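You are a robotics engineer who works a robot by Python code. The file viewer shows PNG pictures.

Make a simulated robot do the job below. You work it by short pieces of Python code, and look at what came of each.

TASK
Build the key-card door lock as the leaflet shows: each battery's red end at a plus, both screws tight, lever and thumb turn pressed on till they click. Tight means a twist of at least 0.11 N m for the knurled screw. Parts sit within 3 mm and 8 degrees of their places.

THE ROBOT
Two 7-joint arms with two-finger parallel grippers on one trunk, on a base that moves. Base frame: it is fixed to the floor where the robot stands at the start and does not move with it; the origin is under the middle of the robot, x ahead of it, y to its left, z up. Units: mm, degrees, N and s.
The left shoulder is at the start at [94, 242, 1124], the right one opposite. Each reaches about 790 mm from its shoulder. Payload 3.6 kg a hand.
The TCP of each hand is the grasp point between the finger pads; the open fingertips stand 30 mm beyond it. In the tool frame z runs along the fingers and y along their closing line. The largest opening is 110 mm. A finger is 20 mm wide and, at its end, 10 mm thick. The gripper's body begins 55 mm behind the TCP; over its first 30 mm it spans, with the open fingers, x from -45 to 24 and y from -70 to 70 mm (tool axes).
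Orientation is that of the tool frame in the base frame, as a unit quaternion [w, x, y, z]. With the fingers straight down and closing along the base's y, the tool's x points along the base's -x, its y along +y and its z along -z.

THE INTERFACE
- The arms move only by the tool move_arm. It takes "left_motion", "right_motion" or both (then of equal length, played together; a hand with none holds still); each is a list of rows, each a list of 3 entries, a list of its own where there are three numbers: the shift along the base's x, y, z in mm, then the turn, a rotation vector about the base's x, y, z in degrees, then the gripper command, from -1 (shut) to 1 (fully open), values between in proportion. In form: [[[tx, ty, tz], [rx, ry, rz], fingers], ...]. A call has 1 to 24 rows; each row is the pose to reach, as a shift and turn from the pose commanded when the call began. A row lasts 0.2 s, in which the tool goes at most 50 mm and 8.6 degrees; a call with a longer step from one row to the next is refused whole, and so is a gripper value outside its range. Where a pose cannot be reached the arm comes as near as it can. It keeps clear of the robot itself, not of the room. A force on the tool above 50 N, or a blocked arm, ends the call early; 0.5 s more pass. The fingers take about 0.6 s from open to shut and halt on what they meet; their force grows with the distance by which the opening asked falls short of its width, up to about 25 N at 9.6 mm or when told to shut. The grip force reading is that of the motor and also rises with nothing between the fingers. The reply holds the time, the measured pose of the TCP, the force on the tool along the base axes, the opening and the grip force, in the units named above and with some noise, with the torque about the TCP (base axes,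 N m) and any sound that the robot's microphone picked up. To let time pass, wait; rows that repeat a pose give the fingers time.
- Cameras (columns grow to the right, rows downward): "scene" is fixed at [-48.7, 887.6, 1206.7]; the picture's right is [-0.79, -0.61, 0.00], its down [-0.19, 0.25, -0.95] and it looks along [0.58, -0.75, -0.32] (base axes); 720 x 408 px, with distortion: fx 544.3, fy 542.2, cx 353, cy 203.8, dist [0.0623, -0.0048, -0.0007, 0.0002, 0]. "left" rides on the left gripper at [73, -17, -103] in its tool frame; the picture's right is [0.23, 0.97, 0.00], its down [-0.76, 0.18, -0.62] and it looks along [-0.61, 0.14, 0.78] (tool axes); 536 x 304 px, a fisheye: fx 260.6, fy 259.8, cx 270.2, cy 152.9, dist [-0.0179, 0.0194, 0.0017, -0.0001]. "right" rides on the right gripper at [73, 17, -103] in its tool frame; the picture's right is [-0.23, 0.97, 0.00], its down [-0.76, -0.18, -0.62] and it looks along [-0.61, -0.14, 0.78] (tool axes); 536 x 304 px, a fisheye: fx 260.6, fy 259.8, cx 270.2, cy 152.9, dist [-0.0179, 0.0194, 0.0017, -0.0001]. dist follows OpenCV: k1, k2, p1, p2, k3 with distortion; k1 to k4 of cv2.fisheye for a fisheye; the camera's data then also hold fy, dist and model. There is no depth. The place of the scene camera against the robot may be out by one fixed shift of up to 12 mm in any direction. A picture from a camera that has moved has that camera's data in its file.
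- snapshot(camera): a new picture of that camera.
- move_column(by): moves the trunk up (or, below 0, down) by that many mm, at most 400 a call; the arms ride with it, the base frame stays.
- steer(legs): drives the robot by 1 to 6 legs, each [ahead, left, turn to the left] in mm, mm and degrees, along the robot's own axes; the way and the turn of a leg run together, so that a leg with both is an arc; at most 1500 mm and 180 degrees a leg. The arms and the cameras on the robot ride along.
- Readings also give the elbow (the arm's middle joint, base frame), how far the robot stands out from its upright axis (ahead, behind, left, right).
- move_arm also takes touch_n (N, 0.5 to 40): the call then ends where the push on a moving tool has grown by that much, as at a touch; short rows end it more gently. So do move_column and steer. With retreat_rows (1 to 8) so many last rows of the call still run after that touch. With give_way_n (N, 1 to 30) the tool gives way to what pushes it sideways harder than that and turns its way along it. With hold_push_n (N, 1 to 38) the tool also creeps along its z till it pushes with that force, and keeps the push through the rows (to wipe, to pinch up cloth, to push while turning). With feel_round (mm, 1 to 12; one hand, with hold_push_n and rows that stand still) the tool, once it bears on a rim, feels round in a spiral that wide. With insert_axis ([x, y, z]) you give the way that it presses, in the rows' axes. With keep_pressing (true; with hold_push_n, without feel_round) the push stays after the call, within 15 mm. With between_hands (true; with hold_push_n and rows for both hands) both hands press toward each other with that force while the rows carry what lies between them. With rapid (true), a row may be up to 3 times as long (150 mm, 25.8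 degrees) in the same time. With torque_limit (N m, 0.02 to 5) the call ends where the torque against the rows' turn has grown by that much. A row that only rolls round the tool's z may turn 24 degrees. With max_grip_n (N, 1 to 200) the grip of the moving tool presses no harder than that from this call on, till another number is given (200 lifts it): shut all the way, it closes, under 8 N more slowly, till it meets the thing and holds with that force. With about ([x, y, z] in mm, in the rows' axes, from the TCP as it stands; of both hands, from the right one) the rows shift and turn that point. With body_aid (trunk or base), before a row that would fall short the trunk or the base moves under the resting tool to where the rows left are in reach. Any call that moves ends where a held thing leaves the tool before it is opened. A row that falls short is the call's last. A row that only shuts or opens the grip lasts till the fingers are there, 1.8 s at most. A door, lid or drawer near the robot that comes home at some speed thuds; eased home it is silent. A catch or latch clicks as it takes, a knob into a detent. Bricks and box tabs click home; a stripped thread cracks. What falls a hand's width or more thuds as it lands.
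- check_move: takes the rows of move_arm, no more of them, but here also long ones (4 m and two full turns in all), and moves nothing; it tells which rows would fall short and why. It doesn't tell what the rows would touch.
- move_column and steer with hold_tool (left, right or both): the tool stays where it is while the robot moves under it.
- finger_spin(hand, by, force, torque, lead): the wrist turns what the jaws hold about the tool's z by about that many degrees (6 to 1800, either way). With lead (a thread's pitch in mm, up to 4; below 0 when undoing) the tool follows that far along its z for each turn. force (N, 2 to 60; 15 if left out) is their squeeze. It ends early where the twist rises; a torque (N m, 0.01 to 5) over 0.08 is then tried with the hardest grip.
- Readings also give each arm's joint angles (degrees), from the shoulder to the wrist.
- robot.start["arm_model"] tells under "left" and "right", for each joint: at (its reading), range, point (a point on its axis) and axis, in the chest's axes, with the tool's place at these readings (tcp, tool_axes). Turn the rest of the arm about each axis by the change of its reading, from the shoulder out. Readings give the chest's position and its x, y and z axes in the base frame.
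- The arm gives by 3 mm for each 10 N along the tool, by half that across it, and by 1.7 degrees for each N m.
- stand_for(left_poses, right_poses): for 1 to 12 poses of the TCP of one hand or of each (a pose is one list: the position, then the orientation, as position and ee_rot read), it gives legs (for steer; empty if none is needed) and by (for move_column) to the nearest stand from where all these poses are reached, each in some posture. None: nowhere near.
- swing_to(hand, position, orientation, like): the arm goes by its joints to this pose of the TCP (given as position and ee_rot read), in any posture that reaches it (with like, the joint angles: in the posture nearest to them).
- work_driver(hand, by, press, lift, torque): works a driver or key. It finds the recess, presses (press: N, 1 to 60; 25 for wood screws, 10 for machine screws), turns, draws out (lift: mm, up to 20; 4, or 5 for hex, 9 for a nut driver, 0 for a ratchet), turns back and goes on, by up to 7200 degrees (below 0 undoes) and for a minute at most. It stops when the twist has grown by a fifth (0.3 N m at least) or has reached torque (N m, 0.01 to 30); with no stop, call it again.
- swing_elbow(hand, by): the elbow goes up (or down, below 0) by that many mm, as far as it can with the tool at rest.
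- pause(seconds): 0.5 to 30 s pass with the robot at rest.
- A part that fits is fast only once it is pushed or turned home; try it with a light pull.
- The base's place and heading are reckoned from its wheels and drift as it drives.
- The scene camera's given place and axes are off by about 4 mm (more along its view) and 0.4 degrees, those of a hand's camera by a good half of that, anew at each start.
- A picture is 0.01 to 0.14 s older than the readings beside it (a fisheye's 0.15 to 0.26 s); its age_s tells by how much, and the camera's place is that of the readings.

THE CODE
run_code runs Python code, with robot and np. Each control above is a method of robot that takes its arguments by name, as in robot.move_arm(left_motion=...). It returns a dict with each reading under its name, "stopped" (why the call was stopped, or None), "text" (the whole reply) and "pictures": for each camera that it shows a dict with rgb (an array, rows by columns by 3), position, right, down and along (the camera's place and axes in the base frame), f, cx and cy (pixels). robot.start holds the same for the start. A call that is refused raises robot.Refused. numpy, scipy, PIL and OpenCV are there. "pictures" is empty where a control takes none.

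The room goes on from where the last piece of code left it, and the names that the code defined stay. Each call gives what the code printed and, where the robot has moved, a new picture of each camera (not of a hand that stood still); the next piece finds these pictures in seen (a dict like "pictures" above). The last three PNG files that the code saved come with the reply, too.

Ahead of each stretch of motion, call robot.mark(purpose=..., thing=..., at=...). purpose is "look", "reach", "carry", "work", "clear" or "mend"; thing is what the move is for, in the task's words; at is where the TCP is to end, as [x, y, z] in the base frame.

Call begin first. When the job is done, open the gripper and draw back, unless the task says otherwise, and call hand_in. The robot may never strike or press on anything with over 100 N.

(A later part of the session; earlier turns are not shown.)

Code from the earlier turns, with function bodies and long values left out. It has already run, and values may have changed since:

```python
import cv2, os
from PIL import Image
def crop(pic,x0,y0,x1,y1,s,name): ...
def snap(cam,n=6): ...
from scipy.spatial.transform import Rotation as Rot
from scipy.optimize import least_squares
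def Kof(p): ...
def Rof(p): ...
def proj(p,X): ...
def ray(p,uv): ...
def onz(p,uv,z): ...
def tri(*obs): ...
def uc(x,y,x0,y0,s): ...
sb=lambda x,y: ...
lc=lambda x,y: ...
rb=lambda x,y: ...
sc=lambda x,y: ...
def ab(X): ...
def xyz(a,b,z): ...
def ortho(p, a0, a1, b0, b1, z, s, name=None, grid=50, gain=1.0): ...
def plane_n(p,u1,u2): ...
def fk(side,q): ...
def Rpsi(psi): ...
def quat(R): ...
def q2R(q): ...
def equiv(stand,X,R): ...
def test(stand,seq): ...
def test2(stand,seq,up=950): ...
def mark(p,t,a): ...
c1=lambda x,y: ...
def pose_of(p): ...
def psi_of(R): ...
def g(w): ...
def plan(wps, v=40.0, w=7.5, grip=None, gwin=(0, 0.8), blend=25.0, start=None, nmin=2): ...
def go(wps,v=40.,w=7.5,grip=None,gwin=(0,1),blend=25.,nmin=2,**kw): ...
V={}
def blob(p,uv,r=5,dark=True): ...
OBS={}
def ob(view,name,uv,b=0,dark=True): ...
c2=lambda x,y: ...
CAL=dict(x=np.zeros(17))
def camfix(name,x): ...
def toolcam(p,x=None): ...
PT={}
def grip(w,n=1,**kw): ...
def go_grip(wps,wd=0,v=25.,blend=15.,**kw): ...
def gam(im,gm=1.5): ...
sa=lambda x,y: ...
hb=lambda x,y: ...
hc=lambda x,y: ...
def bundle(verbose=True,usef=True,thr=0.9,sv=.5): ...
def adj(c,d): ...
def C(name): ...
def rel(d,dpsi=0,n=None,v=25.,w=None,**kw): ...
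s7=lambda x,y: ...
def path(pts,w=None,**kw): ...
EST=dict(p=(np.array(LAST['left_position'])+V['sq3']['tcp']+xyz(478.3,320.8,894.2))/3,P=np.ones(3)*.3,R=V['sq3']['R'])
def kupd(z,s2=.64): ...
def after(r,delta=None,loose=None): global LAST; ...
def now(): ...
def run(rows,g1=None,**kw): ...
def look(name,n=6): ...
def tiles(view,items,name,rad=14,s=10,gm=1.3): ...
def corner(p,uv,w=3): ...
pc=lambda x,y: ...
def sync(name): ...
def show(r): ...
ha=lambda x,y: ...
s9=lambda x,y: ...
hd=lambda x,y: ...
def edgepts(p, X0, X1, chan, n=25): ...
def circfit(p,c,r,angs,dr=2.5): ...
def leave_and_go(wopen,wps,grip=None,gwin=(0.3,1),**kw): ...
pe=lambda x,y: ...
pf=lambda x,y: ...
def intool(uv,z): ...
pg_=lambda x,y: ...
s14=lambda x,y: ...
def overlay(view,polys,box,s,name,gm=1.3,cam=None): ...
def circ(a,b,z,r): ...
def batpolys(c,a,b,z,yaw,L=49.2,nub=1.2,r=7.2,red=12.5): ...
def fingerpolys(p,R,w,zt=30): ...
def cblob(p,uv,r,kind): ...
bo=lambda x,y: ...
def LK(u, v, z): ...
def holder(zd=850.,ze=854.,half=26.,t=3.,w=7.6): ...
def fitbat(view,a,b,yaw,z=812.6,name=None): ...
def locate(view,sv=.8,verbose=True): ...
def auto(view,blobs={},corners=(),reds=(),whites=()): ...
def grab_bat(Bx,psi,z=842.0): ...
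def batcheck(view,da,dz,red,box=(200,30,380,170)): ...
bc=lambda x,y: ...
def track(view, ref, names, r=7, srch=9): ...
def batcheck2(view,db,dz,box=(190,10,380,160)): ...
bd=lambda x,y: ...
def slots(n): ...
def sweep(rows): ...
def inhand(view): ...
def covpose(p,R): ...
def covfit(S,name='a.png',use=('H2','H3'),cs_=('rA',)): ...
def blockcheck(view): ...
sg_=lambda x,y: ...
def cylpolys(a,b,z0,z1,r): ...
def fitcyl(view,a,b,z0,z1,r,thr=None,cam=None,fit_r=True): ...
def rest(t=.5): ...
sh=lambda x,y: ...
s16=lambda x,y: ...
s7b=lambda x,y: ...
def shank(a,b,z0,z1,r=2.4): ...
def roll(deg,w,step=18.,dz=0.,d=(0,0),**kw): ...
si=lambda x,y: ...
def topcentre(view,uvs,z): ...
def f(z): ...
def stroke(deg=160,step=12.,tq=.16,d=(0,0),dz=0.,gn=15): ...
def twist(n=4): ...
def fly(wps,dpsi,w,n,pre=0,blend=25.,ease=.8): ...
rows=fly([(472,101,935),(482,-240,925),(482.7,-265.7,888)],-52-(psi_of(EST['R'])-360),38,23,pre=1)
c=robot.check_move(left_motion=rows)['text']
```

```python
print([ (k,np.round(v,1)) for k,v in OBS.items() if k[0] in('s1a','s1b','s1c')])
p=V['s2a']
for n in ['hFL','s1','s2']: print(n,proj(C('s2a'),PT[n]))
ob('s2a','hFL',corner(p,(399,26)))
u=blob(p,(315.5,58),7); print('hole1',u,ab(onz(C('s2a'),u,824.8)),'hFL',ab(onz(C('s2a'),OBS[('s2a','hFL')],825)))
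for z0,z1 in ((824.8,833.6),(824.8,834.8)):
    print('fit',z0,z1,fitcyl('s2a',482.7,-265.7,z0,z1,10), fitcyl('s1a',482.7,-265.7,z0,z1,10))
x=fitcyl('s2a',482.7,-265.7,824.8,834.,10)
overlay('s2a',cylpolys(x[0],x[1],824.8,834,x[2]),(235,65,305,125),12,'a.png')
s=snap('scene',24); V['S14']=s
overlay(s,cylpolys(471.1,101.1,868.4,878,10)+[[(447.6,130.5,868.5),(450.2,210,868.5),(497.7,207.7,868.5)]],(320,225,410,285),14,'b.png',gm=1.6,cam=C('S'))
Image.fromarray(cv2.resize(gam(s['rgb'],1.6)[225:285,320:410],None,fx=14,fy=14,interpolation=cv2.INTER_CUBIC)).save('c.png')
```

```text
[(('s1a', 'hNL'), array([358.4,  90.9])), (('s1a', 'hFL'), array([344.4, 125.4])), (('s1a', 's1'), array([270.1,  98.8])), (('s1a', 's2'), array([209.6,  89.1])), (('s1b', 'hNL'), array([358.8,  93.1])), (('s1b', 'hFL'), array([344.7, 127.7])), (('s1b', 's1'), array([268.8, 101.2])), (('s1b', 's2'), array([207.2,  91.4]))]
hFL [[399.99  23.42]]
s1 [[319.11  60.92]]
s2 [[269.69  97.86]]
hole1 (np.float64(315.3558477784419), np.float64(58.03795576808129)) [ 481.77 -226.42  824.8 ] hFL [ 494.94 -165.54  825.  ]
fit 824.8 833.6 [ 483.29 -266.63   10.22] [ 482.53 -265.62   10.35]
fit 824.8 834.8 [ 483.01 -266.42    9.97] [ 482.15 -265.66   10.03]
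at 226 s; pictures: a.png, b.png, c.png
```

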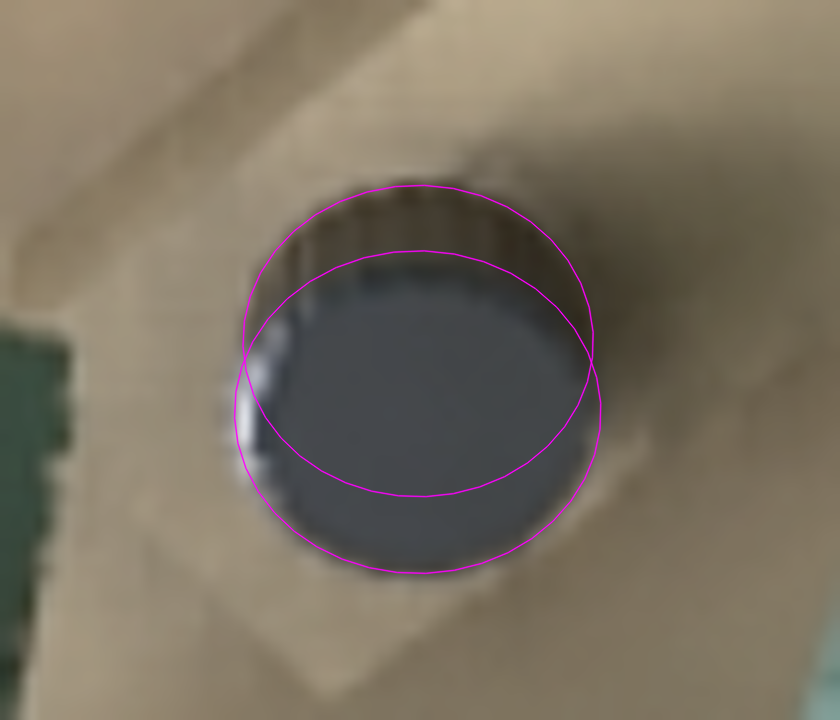

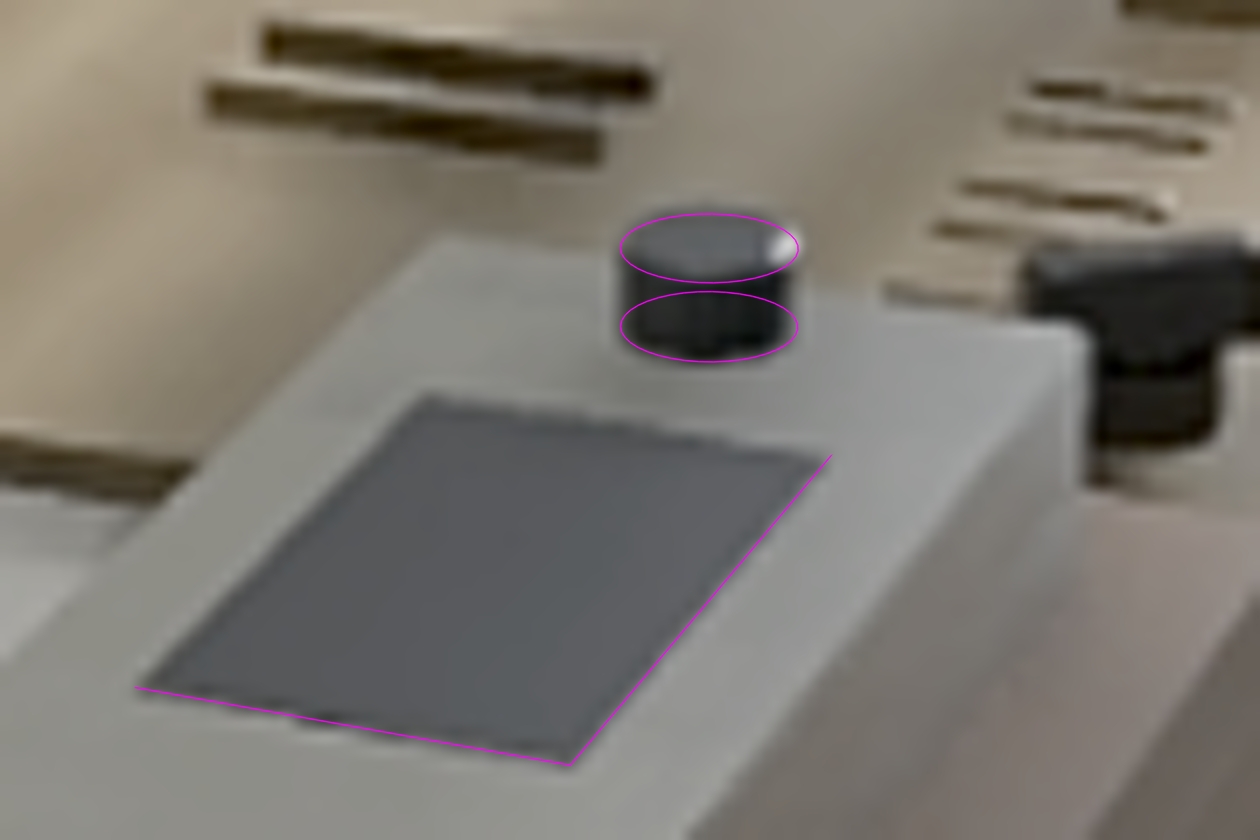

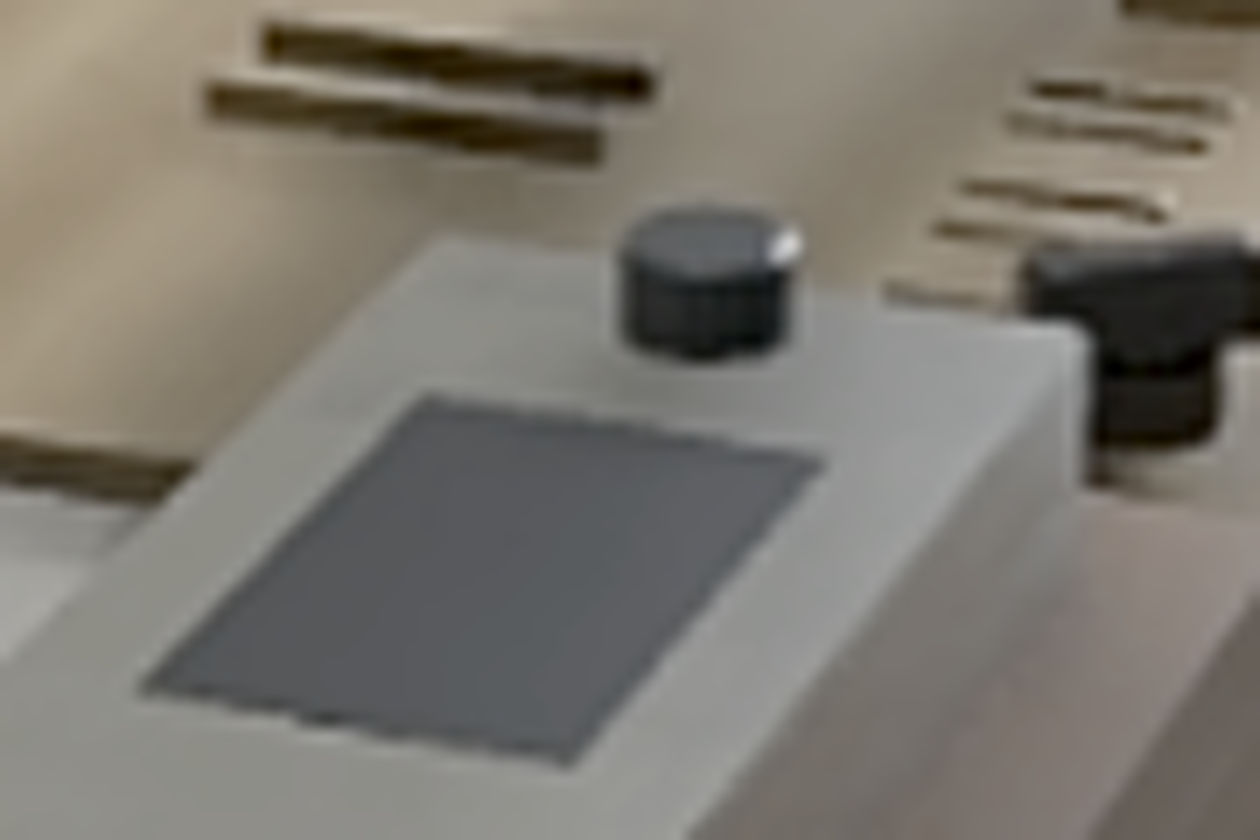

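```python
mark('reach','second knurled screw',xyz(482.5,-266.1,860))
go([(482.5,-266.1,860,-52)],v=12)
p=look('s2b',10)
x=fitcyl('s2b',482.9,-266.3,824.8,834.8,10); print(x)
def intool(X): p,R=now(); return np.round(R.T@(xyz(*X)-p),2)
print(intool((x[0],x[1],834.8)))
overlay('s2b',cylpolys(x[0],x[1],824.8,834.8,x[2]),(235,80,315,140),12,'a.png')
for n in ['t0','t2']:
    print(n,fitcyl(n,471.1,101.1,868.4,878.4,10),ab(V[n]['tcp']))
```

```text
stop:  | est [ 483.54 -266.57  859.93] read [ 484.2  -266.38  860.2 ] psi -52.0 tilt [-0.04  0.01] 
   F [-0.38  0.12  0.6 ] M [-0.01 -0.01  0.01] w 37.5 gf 0.1 q [90.2, 58.2, -89.4, 114.7, 111.7, -101.2, 81.1] elbow [ 515.   18. 1086.] t 227.3
[ 482.76 -266.5    10.07]
[ 0.53 -0.56 25.13]
t0 [471.23 100.53   9.73] [471.81 101.6  902.6 ]
t2 [470.81 103.2    7.45] [471.75 101.27 902.33]
at 227 s; pictures: scene, left, a.png
```

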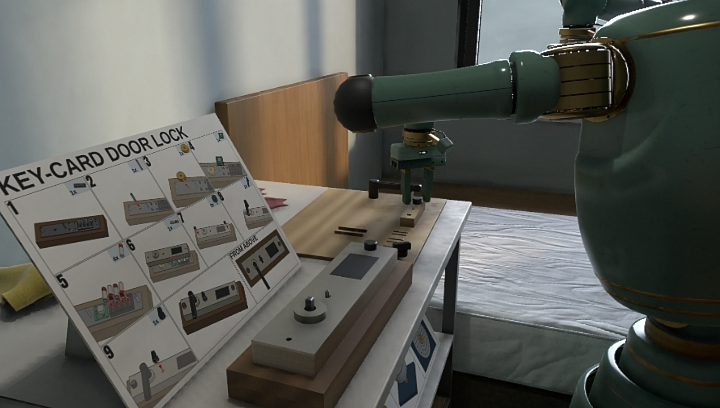

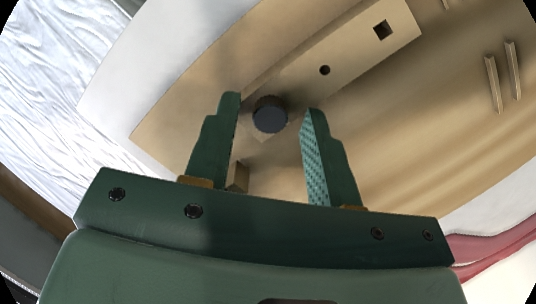

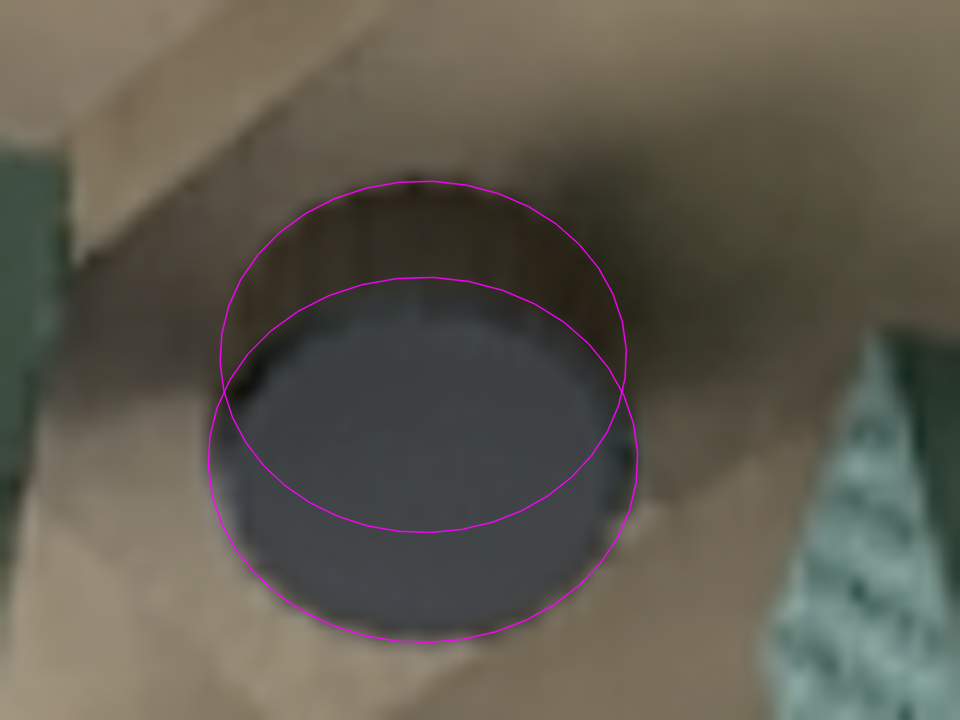

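```python
d=[float(x) for x in xyz(-1.0,-.1,-1)]
run([[d,[0,0,0],g(28)],[d,[0,0,0],-1],[d,[0,0,0],-1]])
p=look('s2c',10)
overlay('s2c',cylpolys(482.76,-266.5,824.8,834.8,10),(235,80,315,140),12,'a.png')
s=V['S14']; u=blob(s,(288.5,339),6); print(u,ab(onz(C('S'),u,868.5)))
u=blob(V['S13'],(288.5,339),6); print(u,ab(onz(C('S'),u,868.5)))
```

```text
stop:  | est [ 482.16 -266.16  859.19] read [ 481.72 -265.61  859.8 ] psi -51.5 tilt [-0.09 -0.12] 
   F [ 0.01 -0.63 -0.2 ] M [-0.04  0.01  0.03] w 18.8 gf 25.0 q [90.1, 58.3, -89.5, 115.0, 111.5, -101.1, 81.9] elbow [ 513.   22. 1084.] t 228.4
    left_mean force : [0.1, 0.33, -0.29]
(np.float64(288.40494396835857), np.float64(338.8786420566908)) [478.54 376.89 868.5 ]
(np.float64(288.3661971830986), np.float64(338.8732394366197)) [478.59 376.89 868.5 ]
at 228 s; pictures: scene, left, a.png
```

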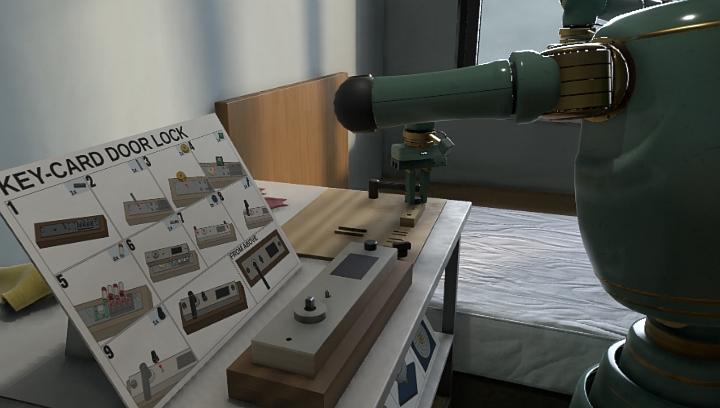

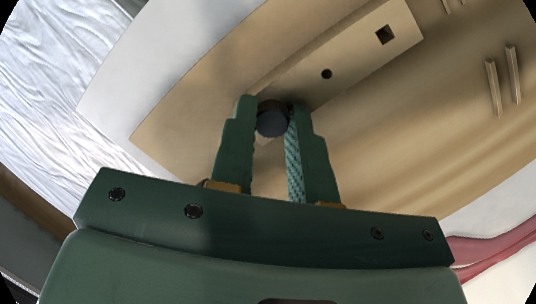

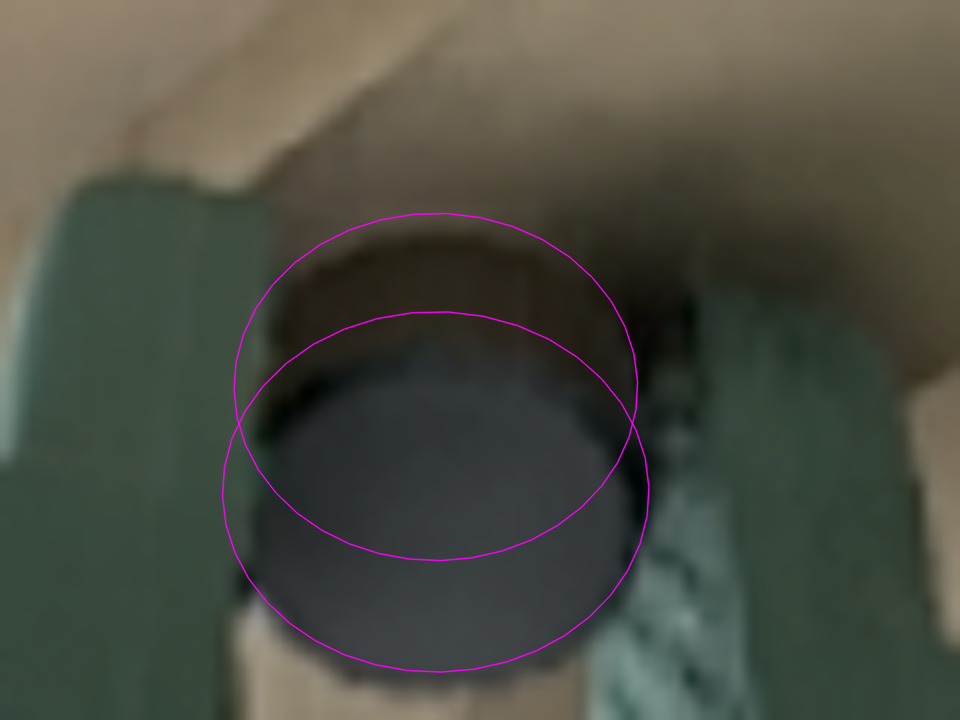

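```python
def relmove(v0,v1,pts,z):
    # pts: list of (uv0,uv1); returns camera shift between views (table frame)
    X=np.array([onz(C(v0),a,z) for a,b in pts]); U=np.array([b for a,b in pts])
    f=lambda d:np.r_[(proj(adj(camfix(v1,CAL['x']),d),X)-U).ravel()/.3,d[3:]/.1]
    s=least_squares(f,np.zeros(6)); return s.x,s.fun
pb,pc=V['s2b'],V['s2c']
pts=[(blob(pb,(324.5,70),8),blob(pc,(327,74),8)),(blob(pb,(383,30),14),blob(pc,(385,35),14)),(corner(pb,(422,35)),corner(pc,(424,39.5)))]
print(pts)
x,f=relmove('s2b','s2c',pts,824.8); print(ab(x[:3]),x[3:],f)
print(ab(V['s2c']['tcp']+x[:3]))
for v,uv in (('s2a',(142.5,122)),('s2b',(129,136)),('s2c',(130,138))):
    u=corner(V[v],uv); print(v,u,ab(onz(C(v),u,805.5)))
ims=[cv2.resize(gam(V[n]['rgb'],1.6)[85:145,240:305],None,fx=8,fy=8,interpolation=cv2.INTER_CUBIC) for n in ['s1c','t0','s2c']]
Image.fromarray(np.hstack(ims)).save('a.png')
```

```text
[((np.float64(324.3408134642356), np.float64(69.67508181393175)), (np.float64(326.28219965359784), np.float64(73.89865769170211))), ((np.float64(382.37066131877674), np.float64(29.682132113614063)), (np.float64(384.55742248990487), np.float64(34.2959756347957))), (array([421.36,  33.38]), array([423.37,  37.79]))]
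[-0.37  0.12 -0.33] [ 0.02  0.   -0.06] [-0.4  -0.76  0.27 -0.32  0.06  1.13  0.22  0.02 -0.59]
[ 481.79 -266.05  858.86]
s2a [141.35 122.23] [ 435.6  -376.76  805.5 ]
s2b [127.56 137.7 ] [ 435.62 -376.88  805.5 ]
s2c [127.54 138.99] [ 435.85 -377.74  805.5 ]
at 228 s; pictures: a.png
```

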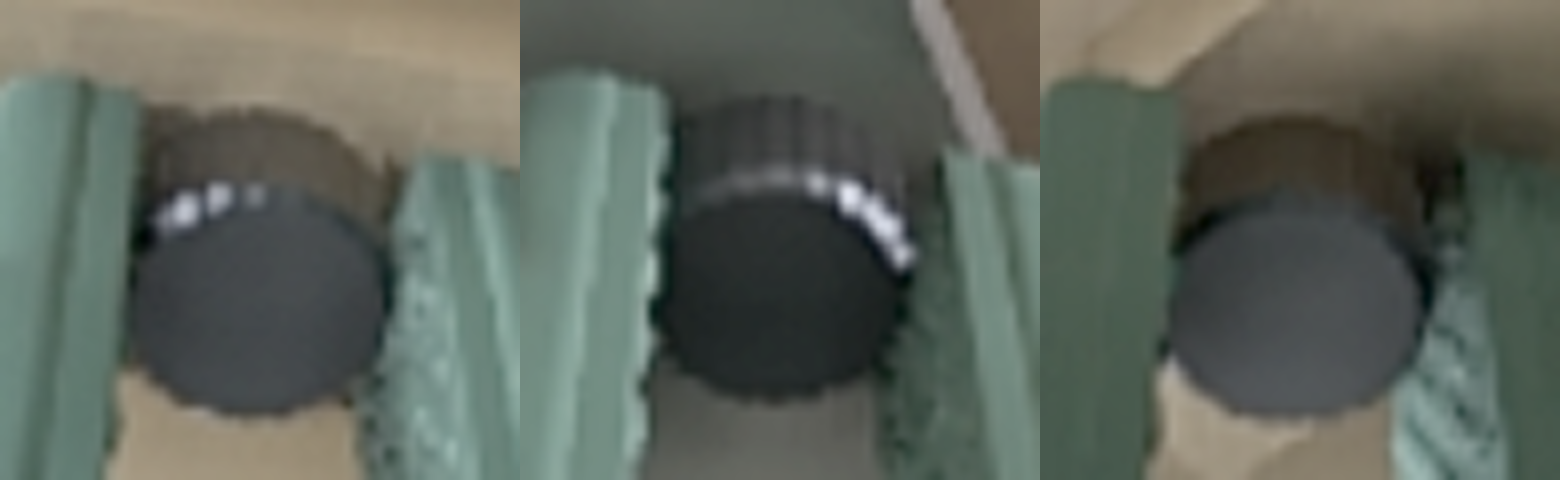

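```python
mark('carry','second knurled screw',xyz(478.6,376.6,926))
e=ab(EST['p'])
R0=EST['R']
rows,_=plan([(e[0],e[1],893,R0),(478,0,965,-15),(478.6,345,968,30),(478.6,376.6,955,30),(478.6,376.6,926,30)],v=42,blend=12,start=(EST['p']+[0,0,18],R0))
rows=[[[0,0,6.],[0,0,0],-1],[[0,0,18.],[0,0,0],-1]]+[[[r[0][0],r[0][1],r[0][2]+18],r[1],-1] for r in rows]
print(len(rows)); print(np.round([list(ab(EST['p']+r[0]))+[r[1][2]] for r in rows],1))
print(robot.check_move(left_motion=rows[:24])['text'])
```

```text
20
[[ 482.2 -266.2  865.2    0. ]
 [ 482.2 -266.2  877.2    0. ]
 [ 482.  -258.7  894.7    1. ]
 [ 481.4 -218.4  905.9    6.5]
 [ 480.8 -178.   916.8   12.1]
 [ 480.2 -137.7  927.8   17.6]
 [ 479.5  -97.3  938.7   23.1]
 [ 478.9  -57.   949.6   28.7]
 [ 478.3  -16.6  960.5   34.2]
 [ 478.    24.7  965.2   39.7]
 [ 478.1   66.5  965.6   45.2]
 [ 478.2  108.3  965.9   50.6]
 [ 478.3  150.1  966.3   56.1]
 [ 478.3  192.   966.7   61.5]
 [ 478.4  233.8  967.    67. ]
 [ 478.5  275.6  967.4   72.4]
 [ 478.6  317.4  967.8   77.9]
 [ 478.6  358.4  962.5   81.5]
 [ 478.6  376.6  940.6   81.5]
 [ 478.6  376.6  926.    81.5]]
every row is in reach
at 228 s; pictures: scene
```

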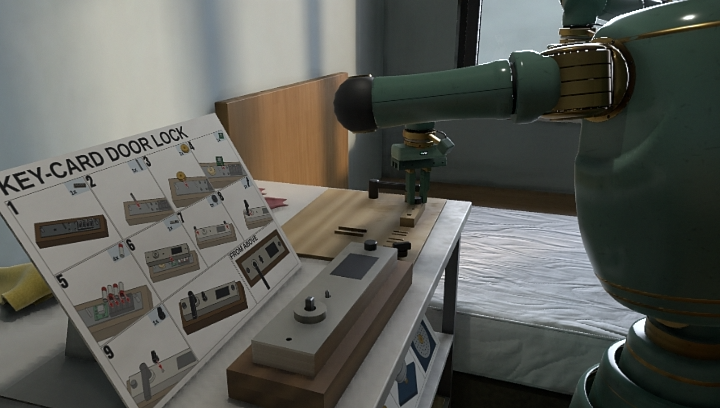

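```python
rows,_=plan([(e[0],e[1],900,R0),(478,0,965,-15),(478.6,345,968,30),(478.6,376.6,955,30),(478.6,376.6,932,30)],v=42,blend=12,start=(EST['p']+[0,0,28],R0))
rows=[[[0,0,5.],[0,0,0],-1],[[0,0,15.],[0,0,0],-1],[[0,0,28.],[0,0,0],-1]]+[[[r[0][0],r[0][1],r[0][2]+28],r[1],-1] for r in rows]
l=rows[-1]; rows+=[[[l[0][0],l[0][1],l[0][2]-dz],l[1],-1] for dz in (5,8)]
print(len(rows)); run(rows); rest(); p=look('s2d',12)
s=snap('scene',20); V['S15']=s
crop(gam(p['rgb'],1.5),200,50,340,150,8,'a.png')
crop(gam(s['rgb'],1.5),255,290,335,360,12,'b.png')
```

```text
23
stop:  | est [478.47 376.14 923.28] read [478.19 375.9  922.2 ] psi 29.8 tilt [0.01 0.27] 
   F [ 0.24 -1.23  0.1 ] M [-0.01  0.01  0.02] w 18.8 gf 25.0 q [119.5, 140.7, -86.5, 84.0, 120.7, -128.9, 62.1] elbow [ 212.  279. 1056.] t 233.6
stop:  | est [478.42 375.67 922.79] read [478.26 375.78 922.4 ] psi 29.8 tilt [0.01 0.27] 
   F [-0.66 -0.42 -0.1 ] M [ 0.03  0.   -0.03] w 18.8 gf 24.9 q [119.5, 140.7, -86.5, 84.0, 120.7, -129.0, 62.1] elbow [ 208.  279. 1057.] t 234.1
    left_mean force : [0.37, -0.13, 0.03]
at 234 s; pictures: scene, left, a.png, b.png
```

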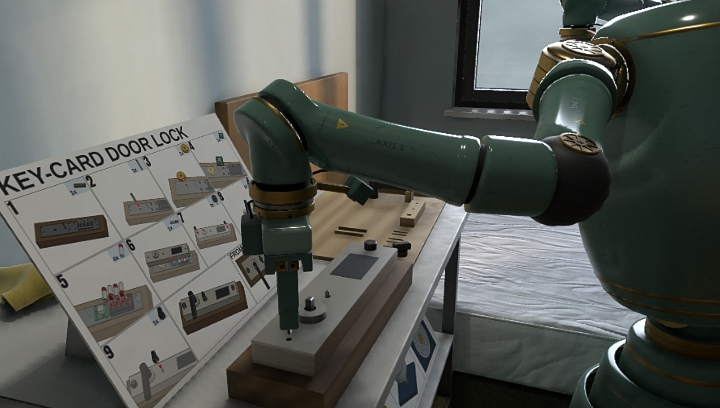

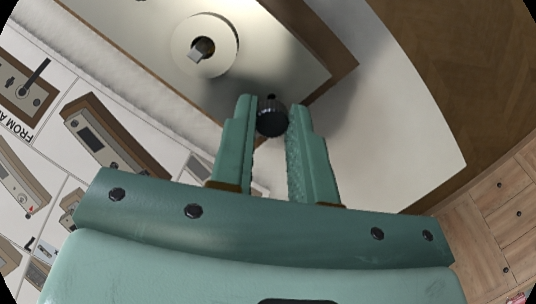

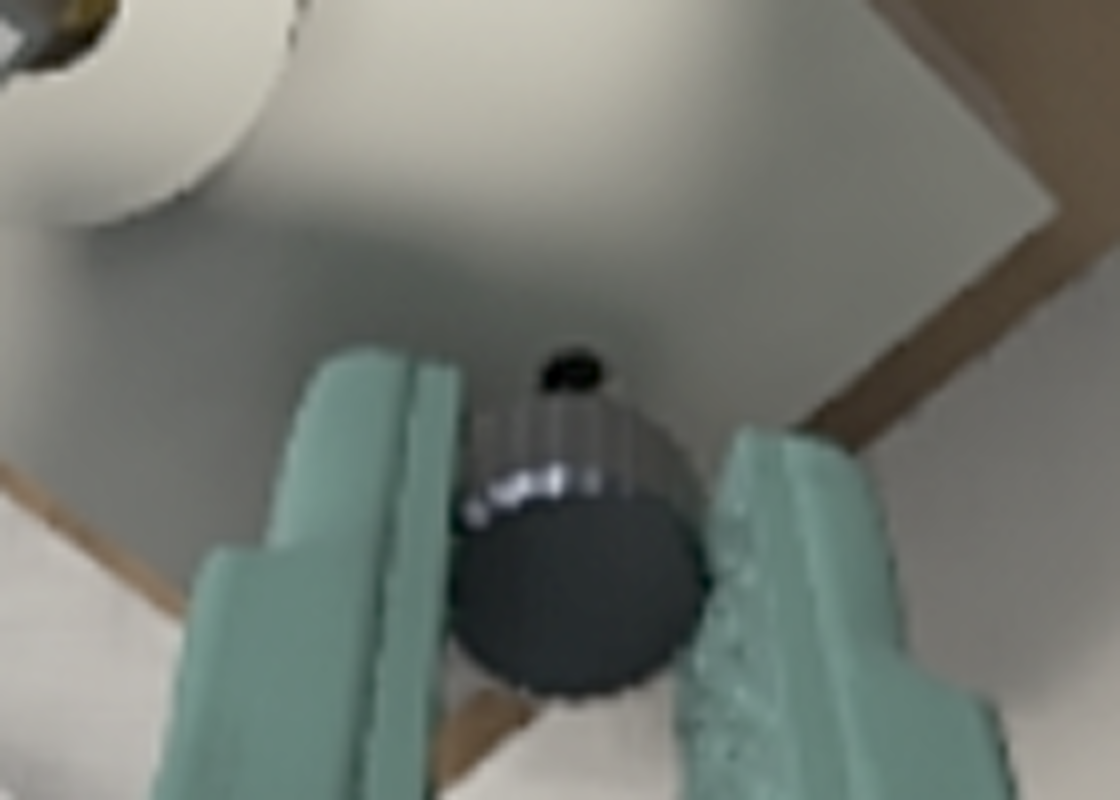

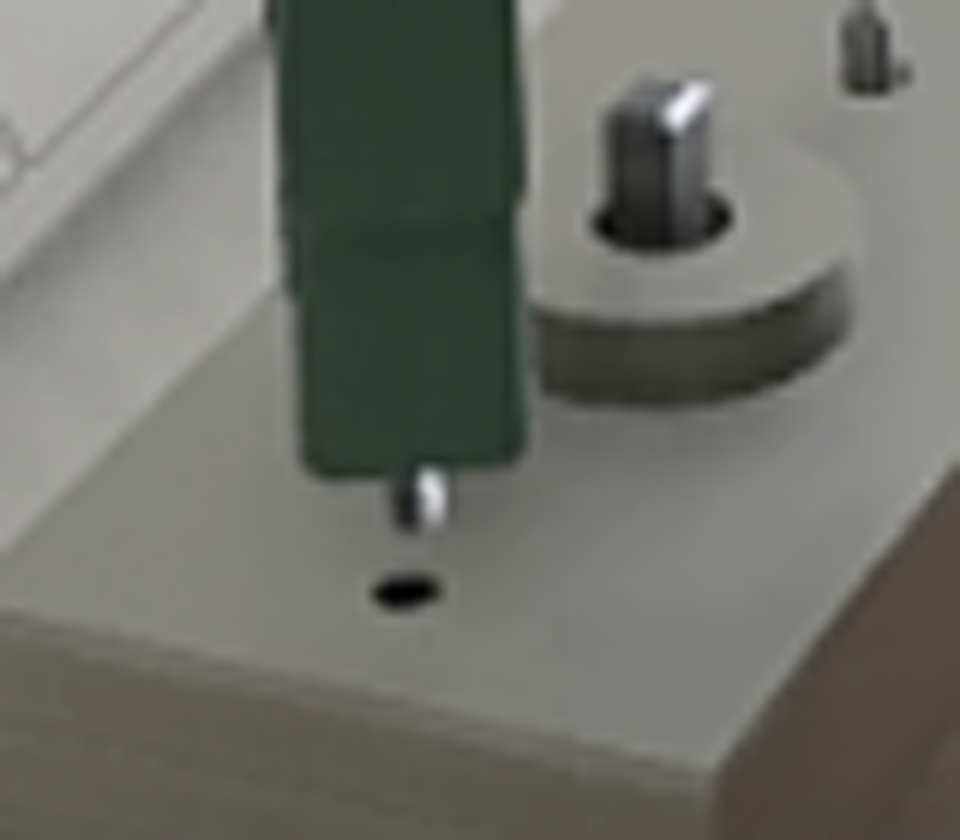

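```python
p=V['s2d']; s=V['S15']
im=p['rgb'].astype(float).mean(2)
for y in range(92,100): print(y,np.round(im[y,264:279]).astype(int))
X=ab(onz(C('s2d'),(271.1,96.9),868.4)); print('hole',X,intool(X))
im=s['rgb'].astype(float).mean(2)
for y in list(range(328,335))+[338,339,340]: print(y,np.round(im[y,283:296]).astype(int))
e=ab(EST['p'])
print(proj(C('S'),[xyz(478.54,376.89,868.5),xyz(478.54,376.89,877)]))
overlay('s2d',[circ(X[0],X[1],868.4,3.1)]+cylpolys(e[0]-.15,e[1]+.26,e[2]-34,e[2]-24,10),(245,85,300,142),14,'a.png')
```

```text
92 [46 46 46 47 49 50 51 51 51 51 50 51 49 49 49]
93 [45 45 46 47 47 41 37 31 29 34 46 50 48 48 48]
94 [44 44 45 43 36 22 18 13 11 15 27 40 47 48 47]
95 [42 44 44 35 21  3  3  0  1  2  5 29 41 46 46]
96 [41 43 41 24  3  0  1  3  2  2  1 22 36 43 45]
97 [40 43 41 22  1  0  2  1  1  0  2 24 41 48 44]
98 [39 41 36 19  4  5 12  7  4  7 17 39 50 50 44]
99 [39 42 39 30 26 31 31 27 26 28 32 37 44 46 44]
hole [478.44 376.53 868.4 ] [-0.32  0.52 54.39]
328 [24 24 25 24 24 23 20 26 22 20 23 22 23]
329 [ 21  23  23  24  28  23  25 116  92  41  47  50  50]
330 [ 66  69  71  70  44  24  39 183 162  57  62  63  64]
331 [ 80  78  77  76  45  16  26 131 188  59  59  61  62]
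332 [ 80  77  77  77  54  17  25 115 151  59  61  62  64]
333 [ 79  77  76  77  59  22  23  81 100  61  63  64  65]
334 [80 78 77 77 73 55 49 70 67 67 67 67 69]
338 [83 84 87 57 21 15 12 16 44 79 77 76 77]
339 [85 86 79 14  0  0  0  3 32 78 77 77 78]
340 [86 87 90 59 22 19 30 56 72 82 79 79 80]
[[288.41 338.88]
 [288.08 332.31]]
at 234 s; pictures: a.png
```

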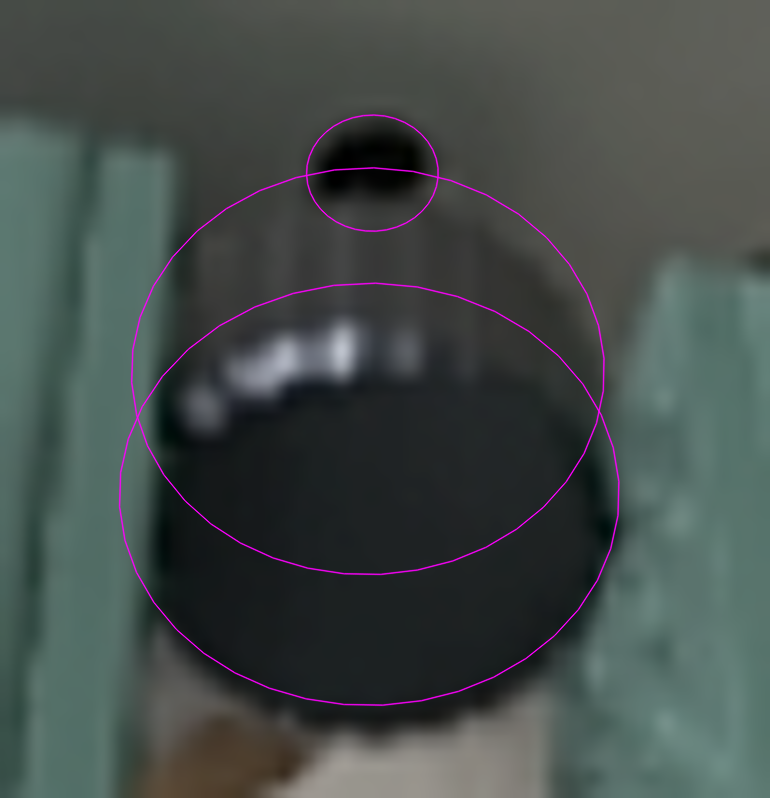

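```python
mark('carry','second knurled screw',xyz(479.7,376.2,904))
path([(.8,.1,-2.5),(1.2,.15,-4.5),(1.2,.15,-4.5)])
p=look('s2e',12); s=snap('scene',20); V['S16']=s
im=s['rgb'].astype(float).mean(2)
for y in range(332,342): print(y,np.round(im[y,283:296]).astype(int))
pd=V['s2d']
for n,uv in (('cFL',(332,76)),):
    u=corner(pd,uv); ob('s2d',n,u); PT[n]=onz(C('s2d'),u,868.4); print(n,ab(PT[n]))
u=corner(pd,(359,64)); ob('s2d','blkFL',u); PT['blkFL']=onz(C('s2d'),u,839.3)
u=corner(pd,(466,166)); ob('s2d','tabFL',u); PT['tabFL']=onz(C('s2d'),u,800)
u=np.array([202,47.]); ob('s2d','roseH',u); PT['roseH']=onz(C('s2d'),u,880)
track('s2e','s2d',['cFL','blkFL','tabFL','roseH']); locate('s2e')
print(intool(X))
crop(gam(s['rgb'],1.5),270,315,310,350,20,'b.png')
```

```text
stop:  | est [479.69 375.97 918.14] read [479.51 376.43 918.1 ] psi 29.9 tilt [-0.09  0.29] 
   F [ 0.32  0.01 -0.4 ] M [ 0.01 -0.    0.04] w 18.8 gf 25.1 q [120.2, 140.6, -87.2, 83.7, 119.8, -128.4, 61.5] elbow [ 210.  279. 1053.] t 234.8
332 [24 24 24 24 25 26 26 26 28 29 30 32 34]
333 [34 39 41 31 29 21 16 46 52 54 58 61 66]
334 [74 76 72 44 28 11  8 55 67 65 65 66 67]
335 [79 80 79 54 25 13  5 54 67 65 65 67 69]
336 [76 76 77 60 30 16 11 55 67 66 67 67 70]
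337 [77 76 78 73 36 12 16 57 67 69 69 69 71]
338 [77 77 79 53 11  0  0 16 40 74 71 72 74]
339 [78 77 70 13  0  0  0  2 28 71 73 74 75]
340 [81 80 82 52 20 17 28 52 67 76 75 76 78]
341 [79 78 79 81 78 76 78 82 81 80 78 79 80]
cFL [440.06 394.15 868.4 ]
locate [0.36 0.15 0.64] [ 0.02 -0.   -0.03] {'cFL': [-0.1, 0.2], 'blkFL': [0.2, 0.1], 'tabFL': [-0.1, 0.1], 'roseH': [-0.1, -0.2]}
sync [480.05 376.12 918.78]
[ 1.24  0.91 50.39]
at 235 s; pictures: scene, left, b.png
```

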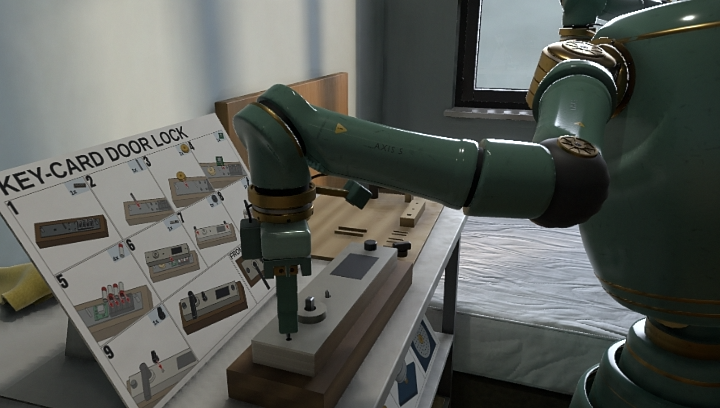

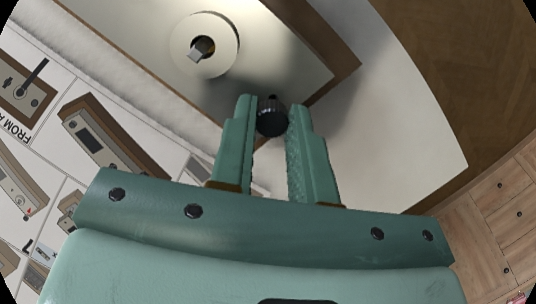

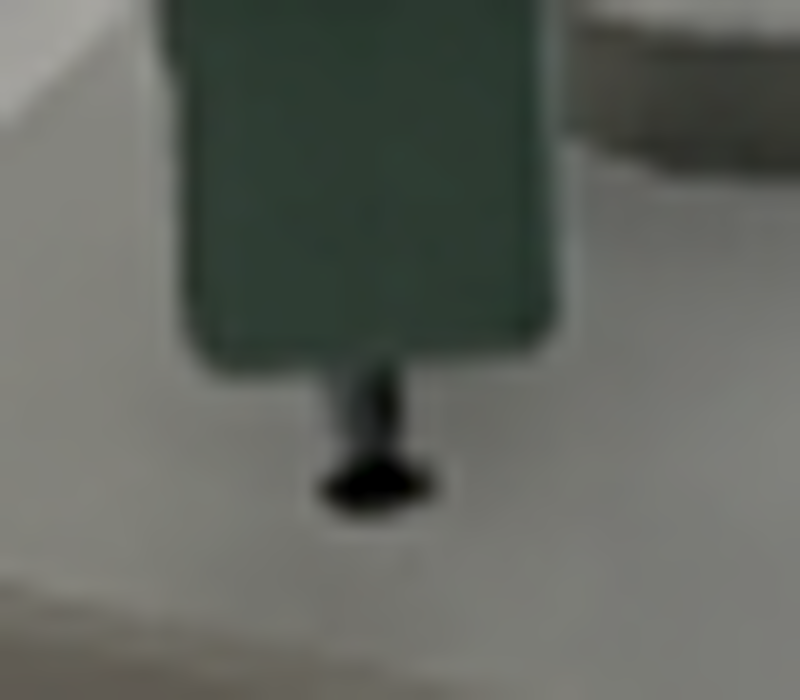

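```python
r=path([(-.35,-.15,-z) for z in (.5,2,3.5,5,6.5,8,10,12,14,15.5,17,18)],touch_n=2.5)
p=look('s2f',10)
crop(gam(p['rgb'],1.5),200,50,340,150,8,'a.png')
```

```text
stop: stopped in row 11 (left hand): the force on the tool changed by as much as was asked; the commanded pose now l | est [479.5  376.4  903.78] read [478.77 377.08 903.4 ] psi 29.9 tilt [-0.12  0.26] 
   F [-0.65 -1.06 -0.1 ] M [-0.01  0.03  0.  ] w 18.8 gf 25.0 q [122.2, 141.2, -89.1, 83.5, 117.2, -126.7, 59.9] elbow [ 211.  273. 1047.] t 237.5
at 238 s; pictures: scene, left, a.png
```

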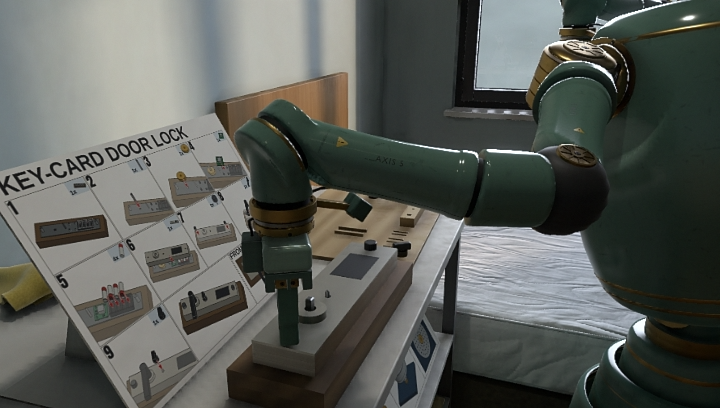

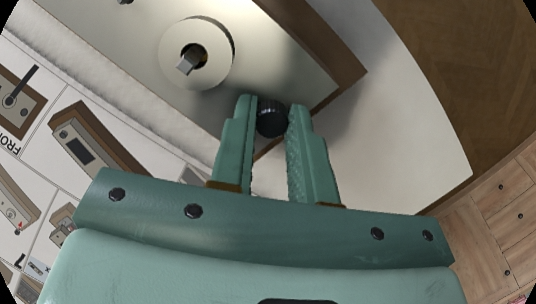

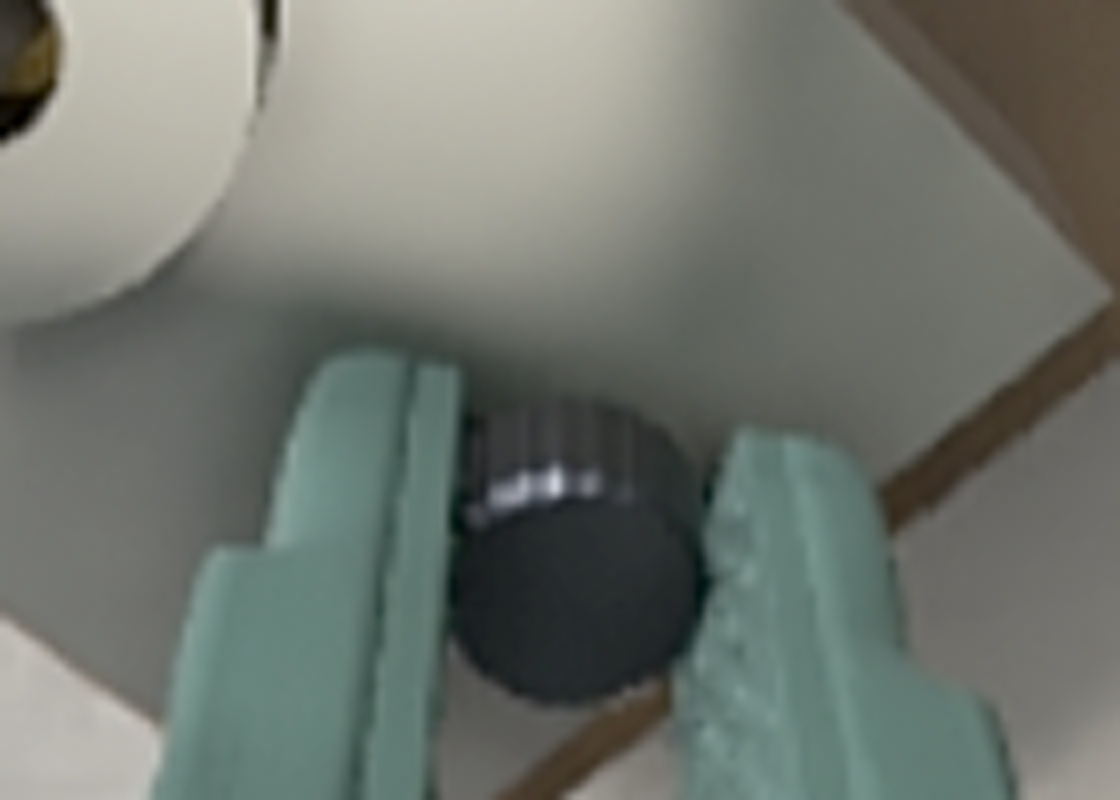

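```python
mark('work','second knurled screw',EST['p']+[0,0,-1])
r=run(roll(-210,0,step=17.5,dz=-.9,d=(-.1,-.2)),torque_limit=.12)
p=look('s2g',10)
ims=[cv2.resize(gam(V[n]['rgb'],1.8)[85:145,240:305],None,fx=10,fy=10,interpolation=cv2.INTER_CUBIC) for n in ['s2f','s2g']]
Image.fromarray(np.hstack(ims)).save('a.png')
```

```text
stop:  | est [479.76 376.49 903.48] read [478.86 377.69 903.8 ] psi -180.5 tilt [-0.11  0.51] 
   F [4.83 5.72 0.5 ] M [ 0.03 -0.19  0.01] w 18.8 gf 25.5 q [133.6, 140.7, -85.7, 83.7, 116.9, -142.7, -143.1] elbow [ 226.  262. 1008.] t 241.0
at 243 s; pictures: scene, left, a.png
```

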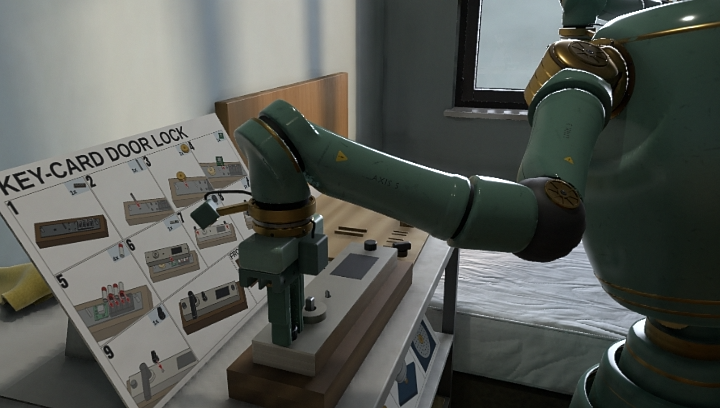

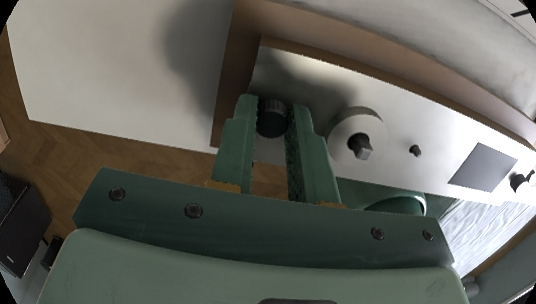

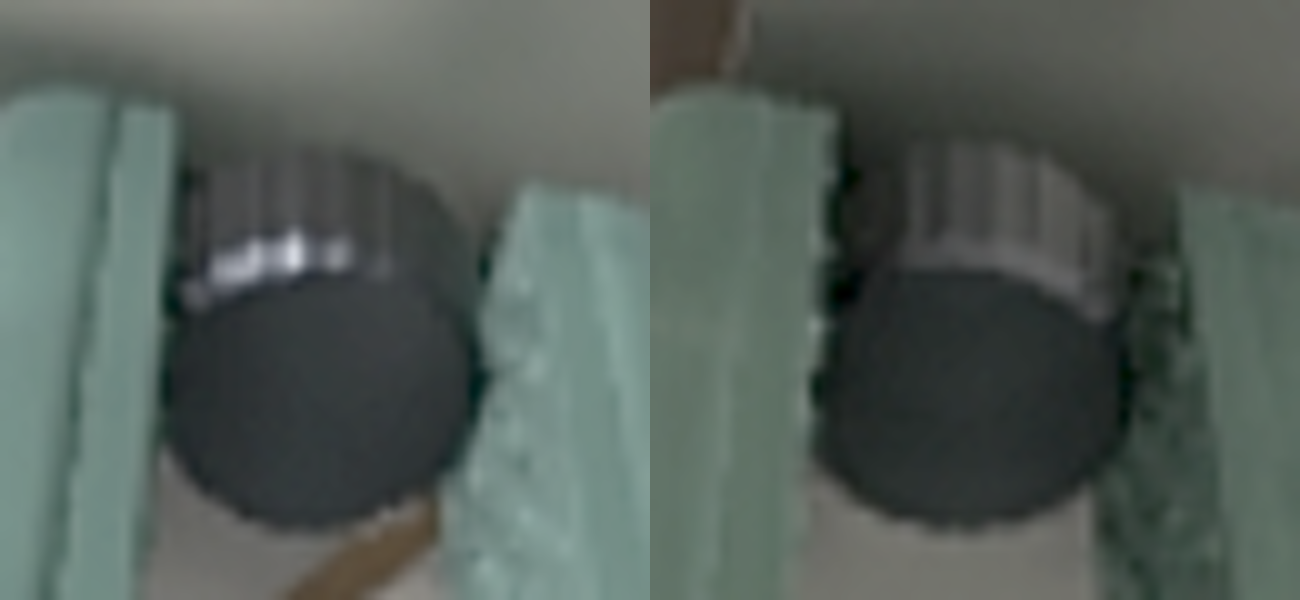

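```python
def sshift(s0,s1,uv,z,r=7):
    A_=s0['rgb'].astype(np.float32).mean(2);B_=s1['rgb'].astype(np.float32).mean(2)
    t=cv2.getRectSubPix(A_,(2*r+1,)*2,uv); w=cv2.getRectSubPix(B_,(2*(r+6)+1,)*2,uv)
    m=cv2.resize(cv2.matchTemplate(w,t,cv2.TM_CCOEFF_NORMED),None,fx=20,fy=20,interpolation=cv2.INTER_CUBIC)
    _,mx,_,l=cv2.minMaxLoc(m); d=(np.array(l)+.5)/20-.5-6
    return np.round(ab(onz(C('S'),np.array(uv)+d,z)-onz(C('S'),uv,z))[:2],2),round(mx,2)
def blockmove(ref='S14'):
    s=snap('scene',16)
    for uv,z in (((227.,369.),839),((326.,392.),839),((314.,355.),868),((412.,265.),839),((366.,279.),868)): print(uv,sshift(V[ref],s,uv,z))
    return s
s=blockmove()
def headuv(n):
    im=gam(V[n]['rgb'],1.6).astype(float).mean(2); col=im[92:143,268:276].mean(1); gr=np.abs(np.diff(col))
    def pk(i0,i1):
        i=i0+np.argmax(gr[i0:i1]); w=gr[i-1:i+2]; return 92.5+i+(w[2]-w[0])/w.sum()
    return round(pk(1,12),2),round(pk(36,48),2)
for n in ['s1c','t0','s2c','s2d','s2f','s2g']: print(n,headuv(n))
tc=toolcam('L1')
for zt in (20,22,24,26): print(zt,proj(tc,[(0+10*np.cos(-.23),.3+10*np.sin(-.23),zt+10),(-10*np.cos(-.23),.3-10*np.sin(-.23),zt)]))
```

```text
(227.0, 369.0) (array([-0.07, -0.55]), 1.0)
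(326.0, 392.0) (array([-0.35, -0.33]), 0.96)
(314.0, 355.0) (array([-0.46,  0.18]), 0.99)
(412.0, 265.0) (array([0.  , 0.49]), 0.98)
(366.0, 279.0) (array([-0.13, -1.27]), 0.99)
s1c (np.float64(97.92), np.float64(136.84))
t0 (np.float64(96.46), np.float64(134.72))
s2c (np.float64(98.83), np.float64(136.92))
s2d (np.float64(98.38), np.float64(136.9))
s2f (np.float64(98.63), np.float64(137.63))
s2g (np.float64(98.73), np.float64(137.57))
20 [[270.98  99.79]
 [271.05 139.05]]
22 [[270.97  98.19]
 [271.04 137.02]]
24 [[270.96  96.64]
 [271.03 135.04]]
26 [[270.95  95.11]
 [271.02 133.1 ]]
at 250 s; pictures: none, as the robot has not moved
```

```python
def cycle(back,fwd,d=(0,0),up=.45,tq=.12,step=22.5):
    rows=[[[0.,0.,0.],[0.,0.,0.],g(31)]]+roll(back,31,step=23.5,dz=up,d=d)
    rows.append([rows[-1][0],rows[-1][1],-1])
    run(rows); look('cyA',6); print('head',headuv('cyA'))
    p0=psi_of(EST['R'])
    r=run(roll(-fwd,0,step=step,dz=-.8*fwd/360),torque_limit=tq)
    look('cyB',6); print('turned',(p0-psi_of(EST['R']))%360,'head',headuv('cyB'))
    Image.fromarray(np.hstack([cv2.resize(gam(V[n]['rgb'],1.8)[85:145,240:305],None,fx=8,fy=8,interpolation=cv2.INTER_CUBIC) for n in ['cyA','cyB']])).save('a.png')
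    return r
r=cycle(290,300,d=(.15,.5),up=.2)
```

```text
stop:  | est [479.51 377.05 903.92] read [478.93 376.93 903.6 ] psi 109.7 tilt [-0.55  0.51] 
   F [-0.32  0.31  0.6 ] M [-0.03 -0.01  0.01] w 18.8 gf 25.2 q [77.9, 137.6, -101.6, 83.4, 133.9, -77.6, 115.8] elbow [ 230.  275. 1203.] t 257.8
head (np.float64(98.8), np.float64(136.53))
stop:  | est [479.3  376.86 903.34] read [478.43 376.98 903.3 ] psi -190.4 tilt [-0.47  0.59] 
   F [-1.49 -1.42  0.6 ] M [-0.01  0.08  0.03] w 18.8 gf 25.2 q [136.0, 140.5, -85.2, 83.5, 117.4, -146.8, -151.0] elbow [229. 261. 997.] t 261.2
turned 300.12126085513177 head (np.float64(97.21), np.float64(136.78))
at 261 s; pictures: scene, left, a.png
```

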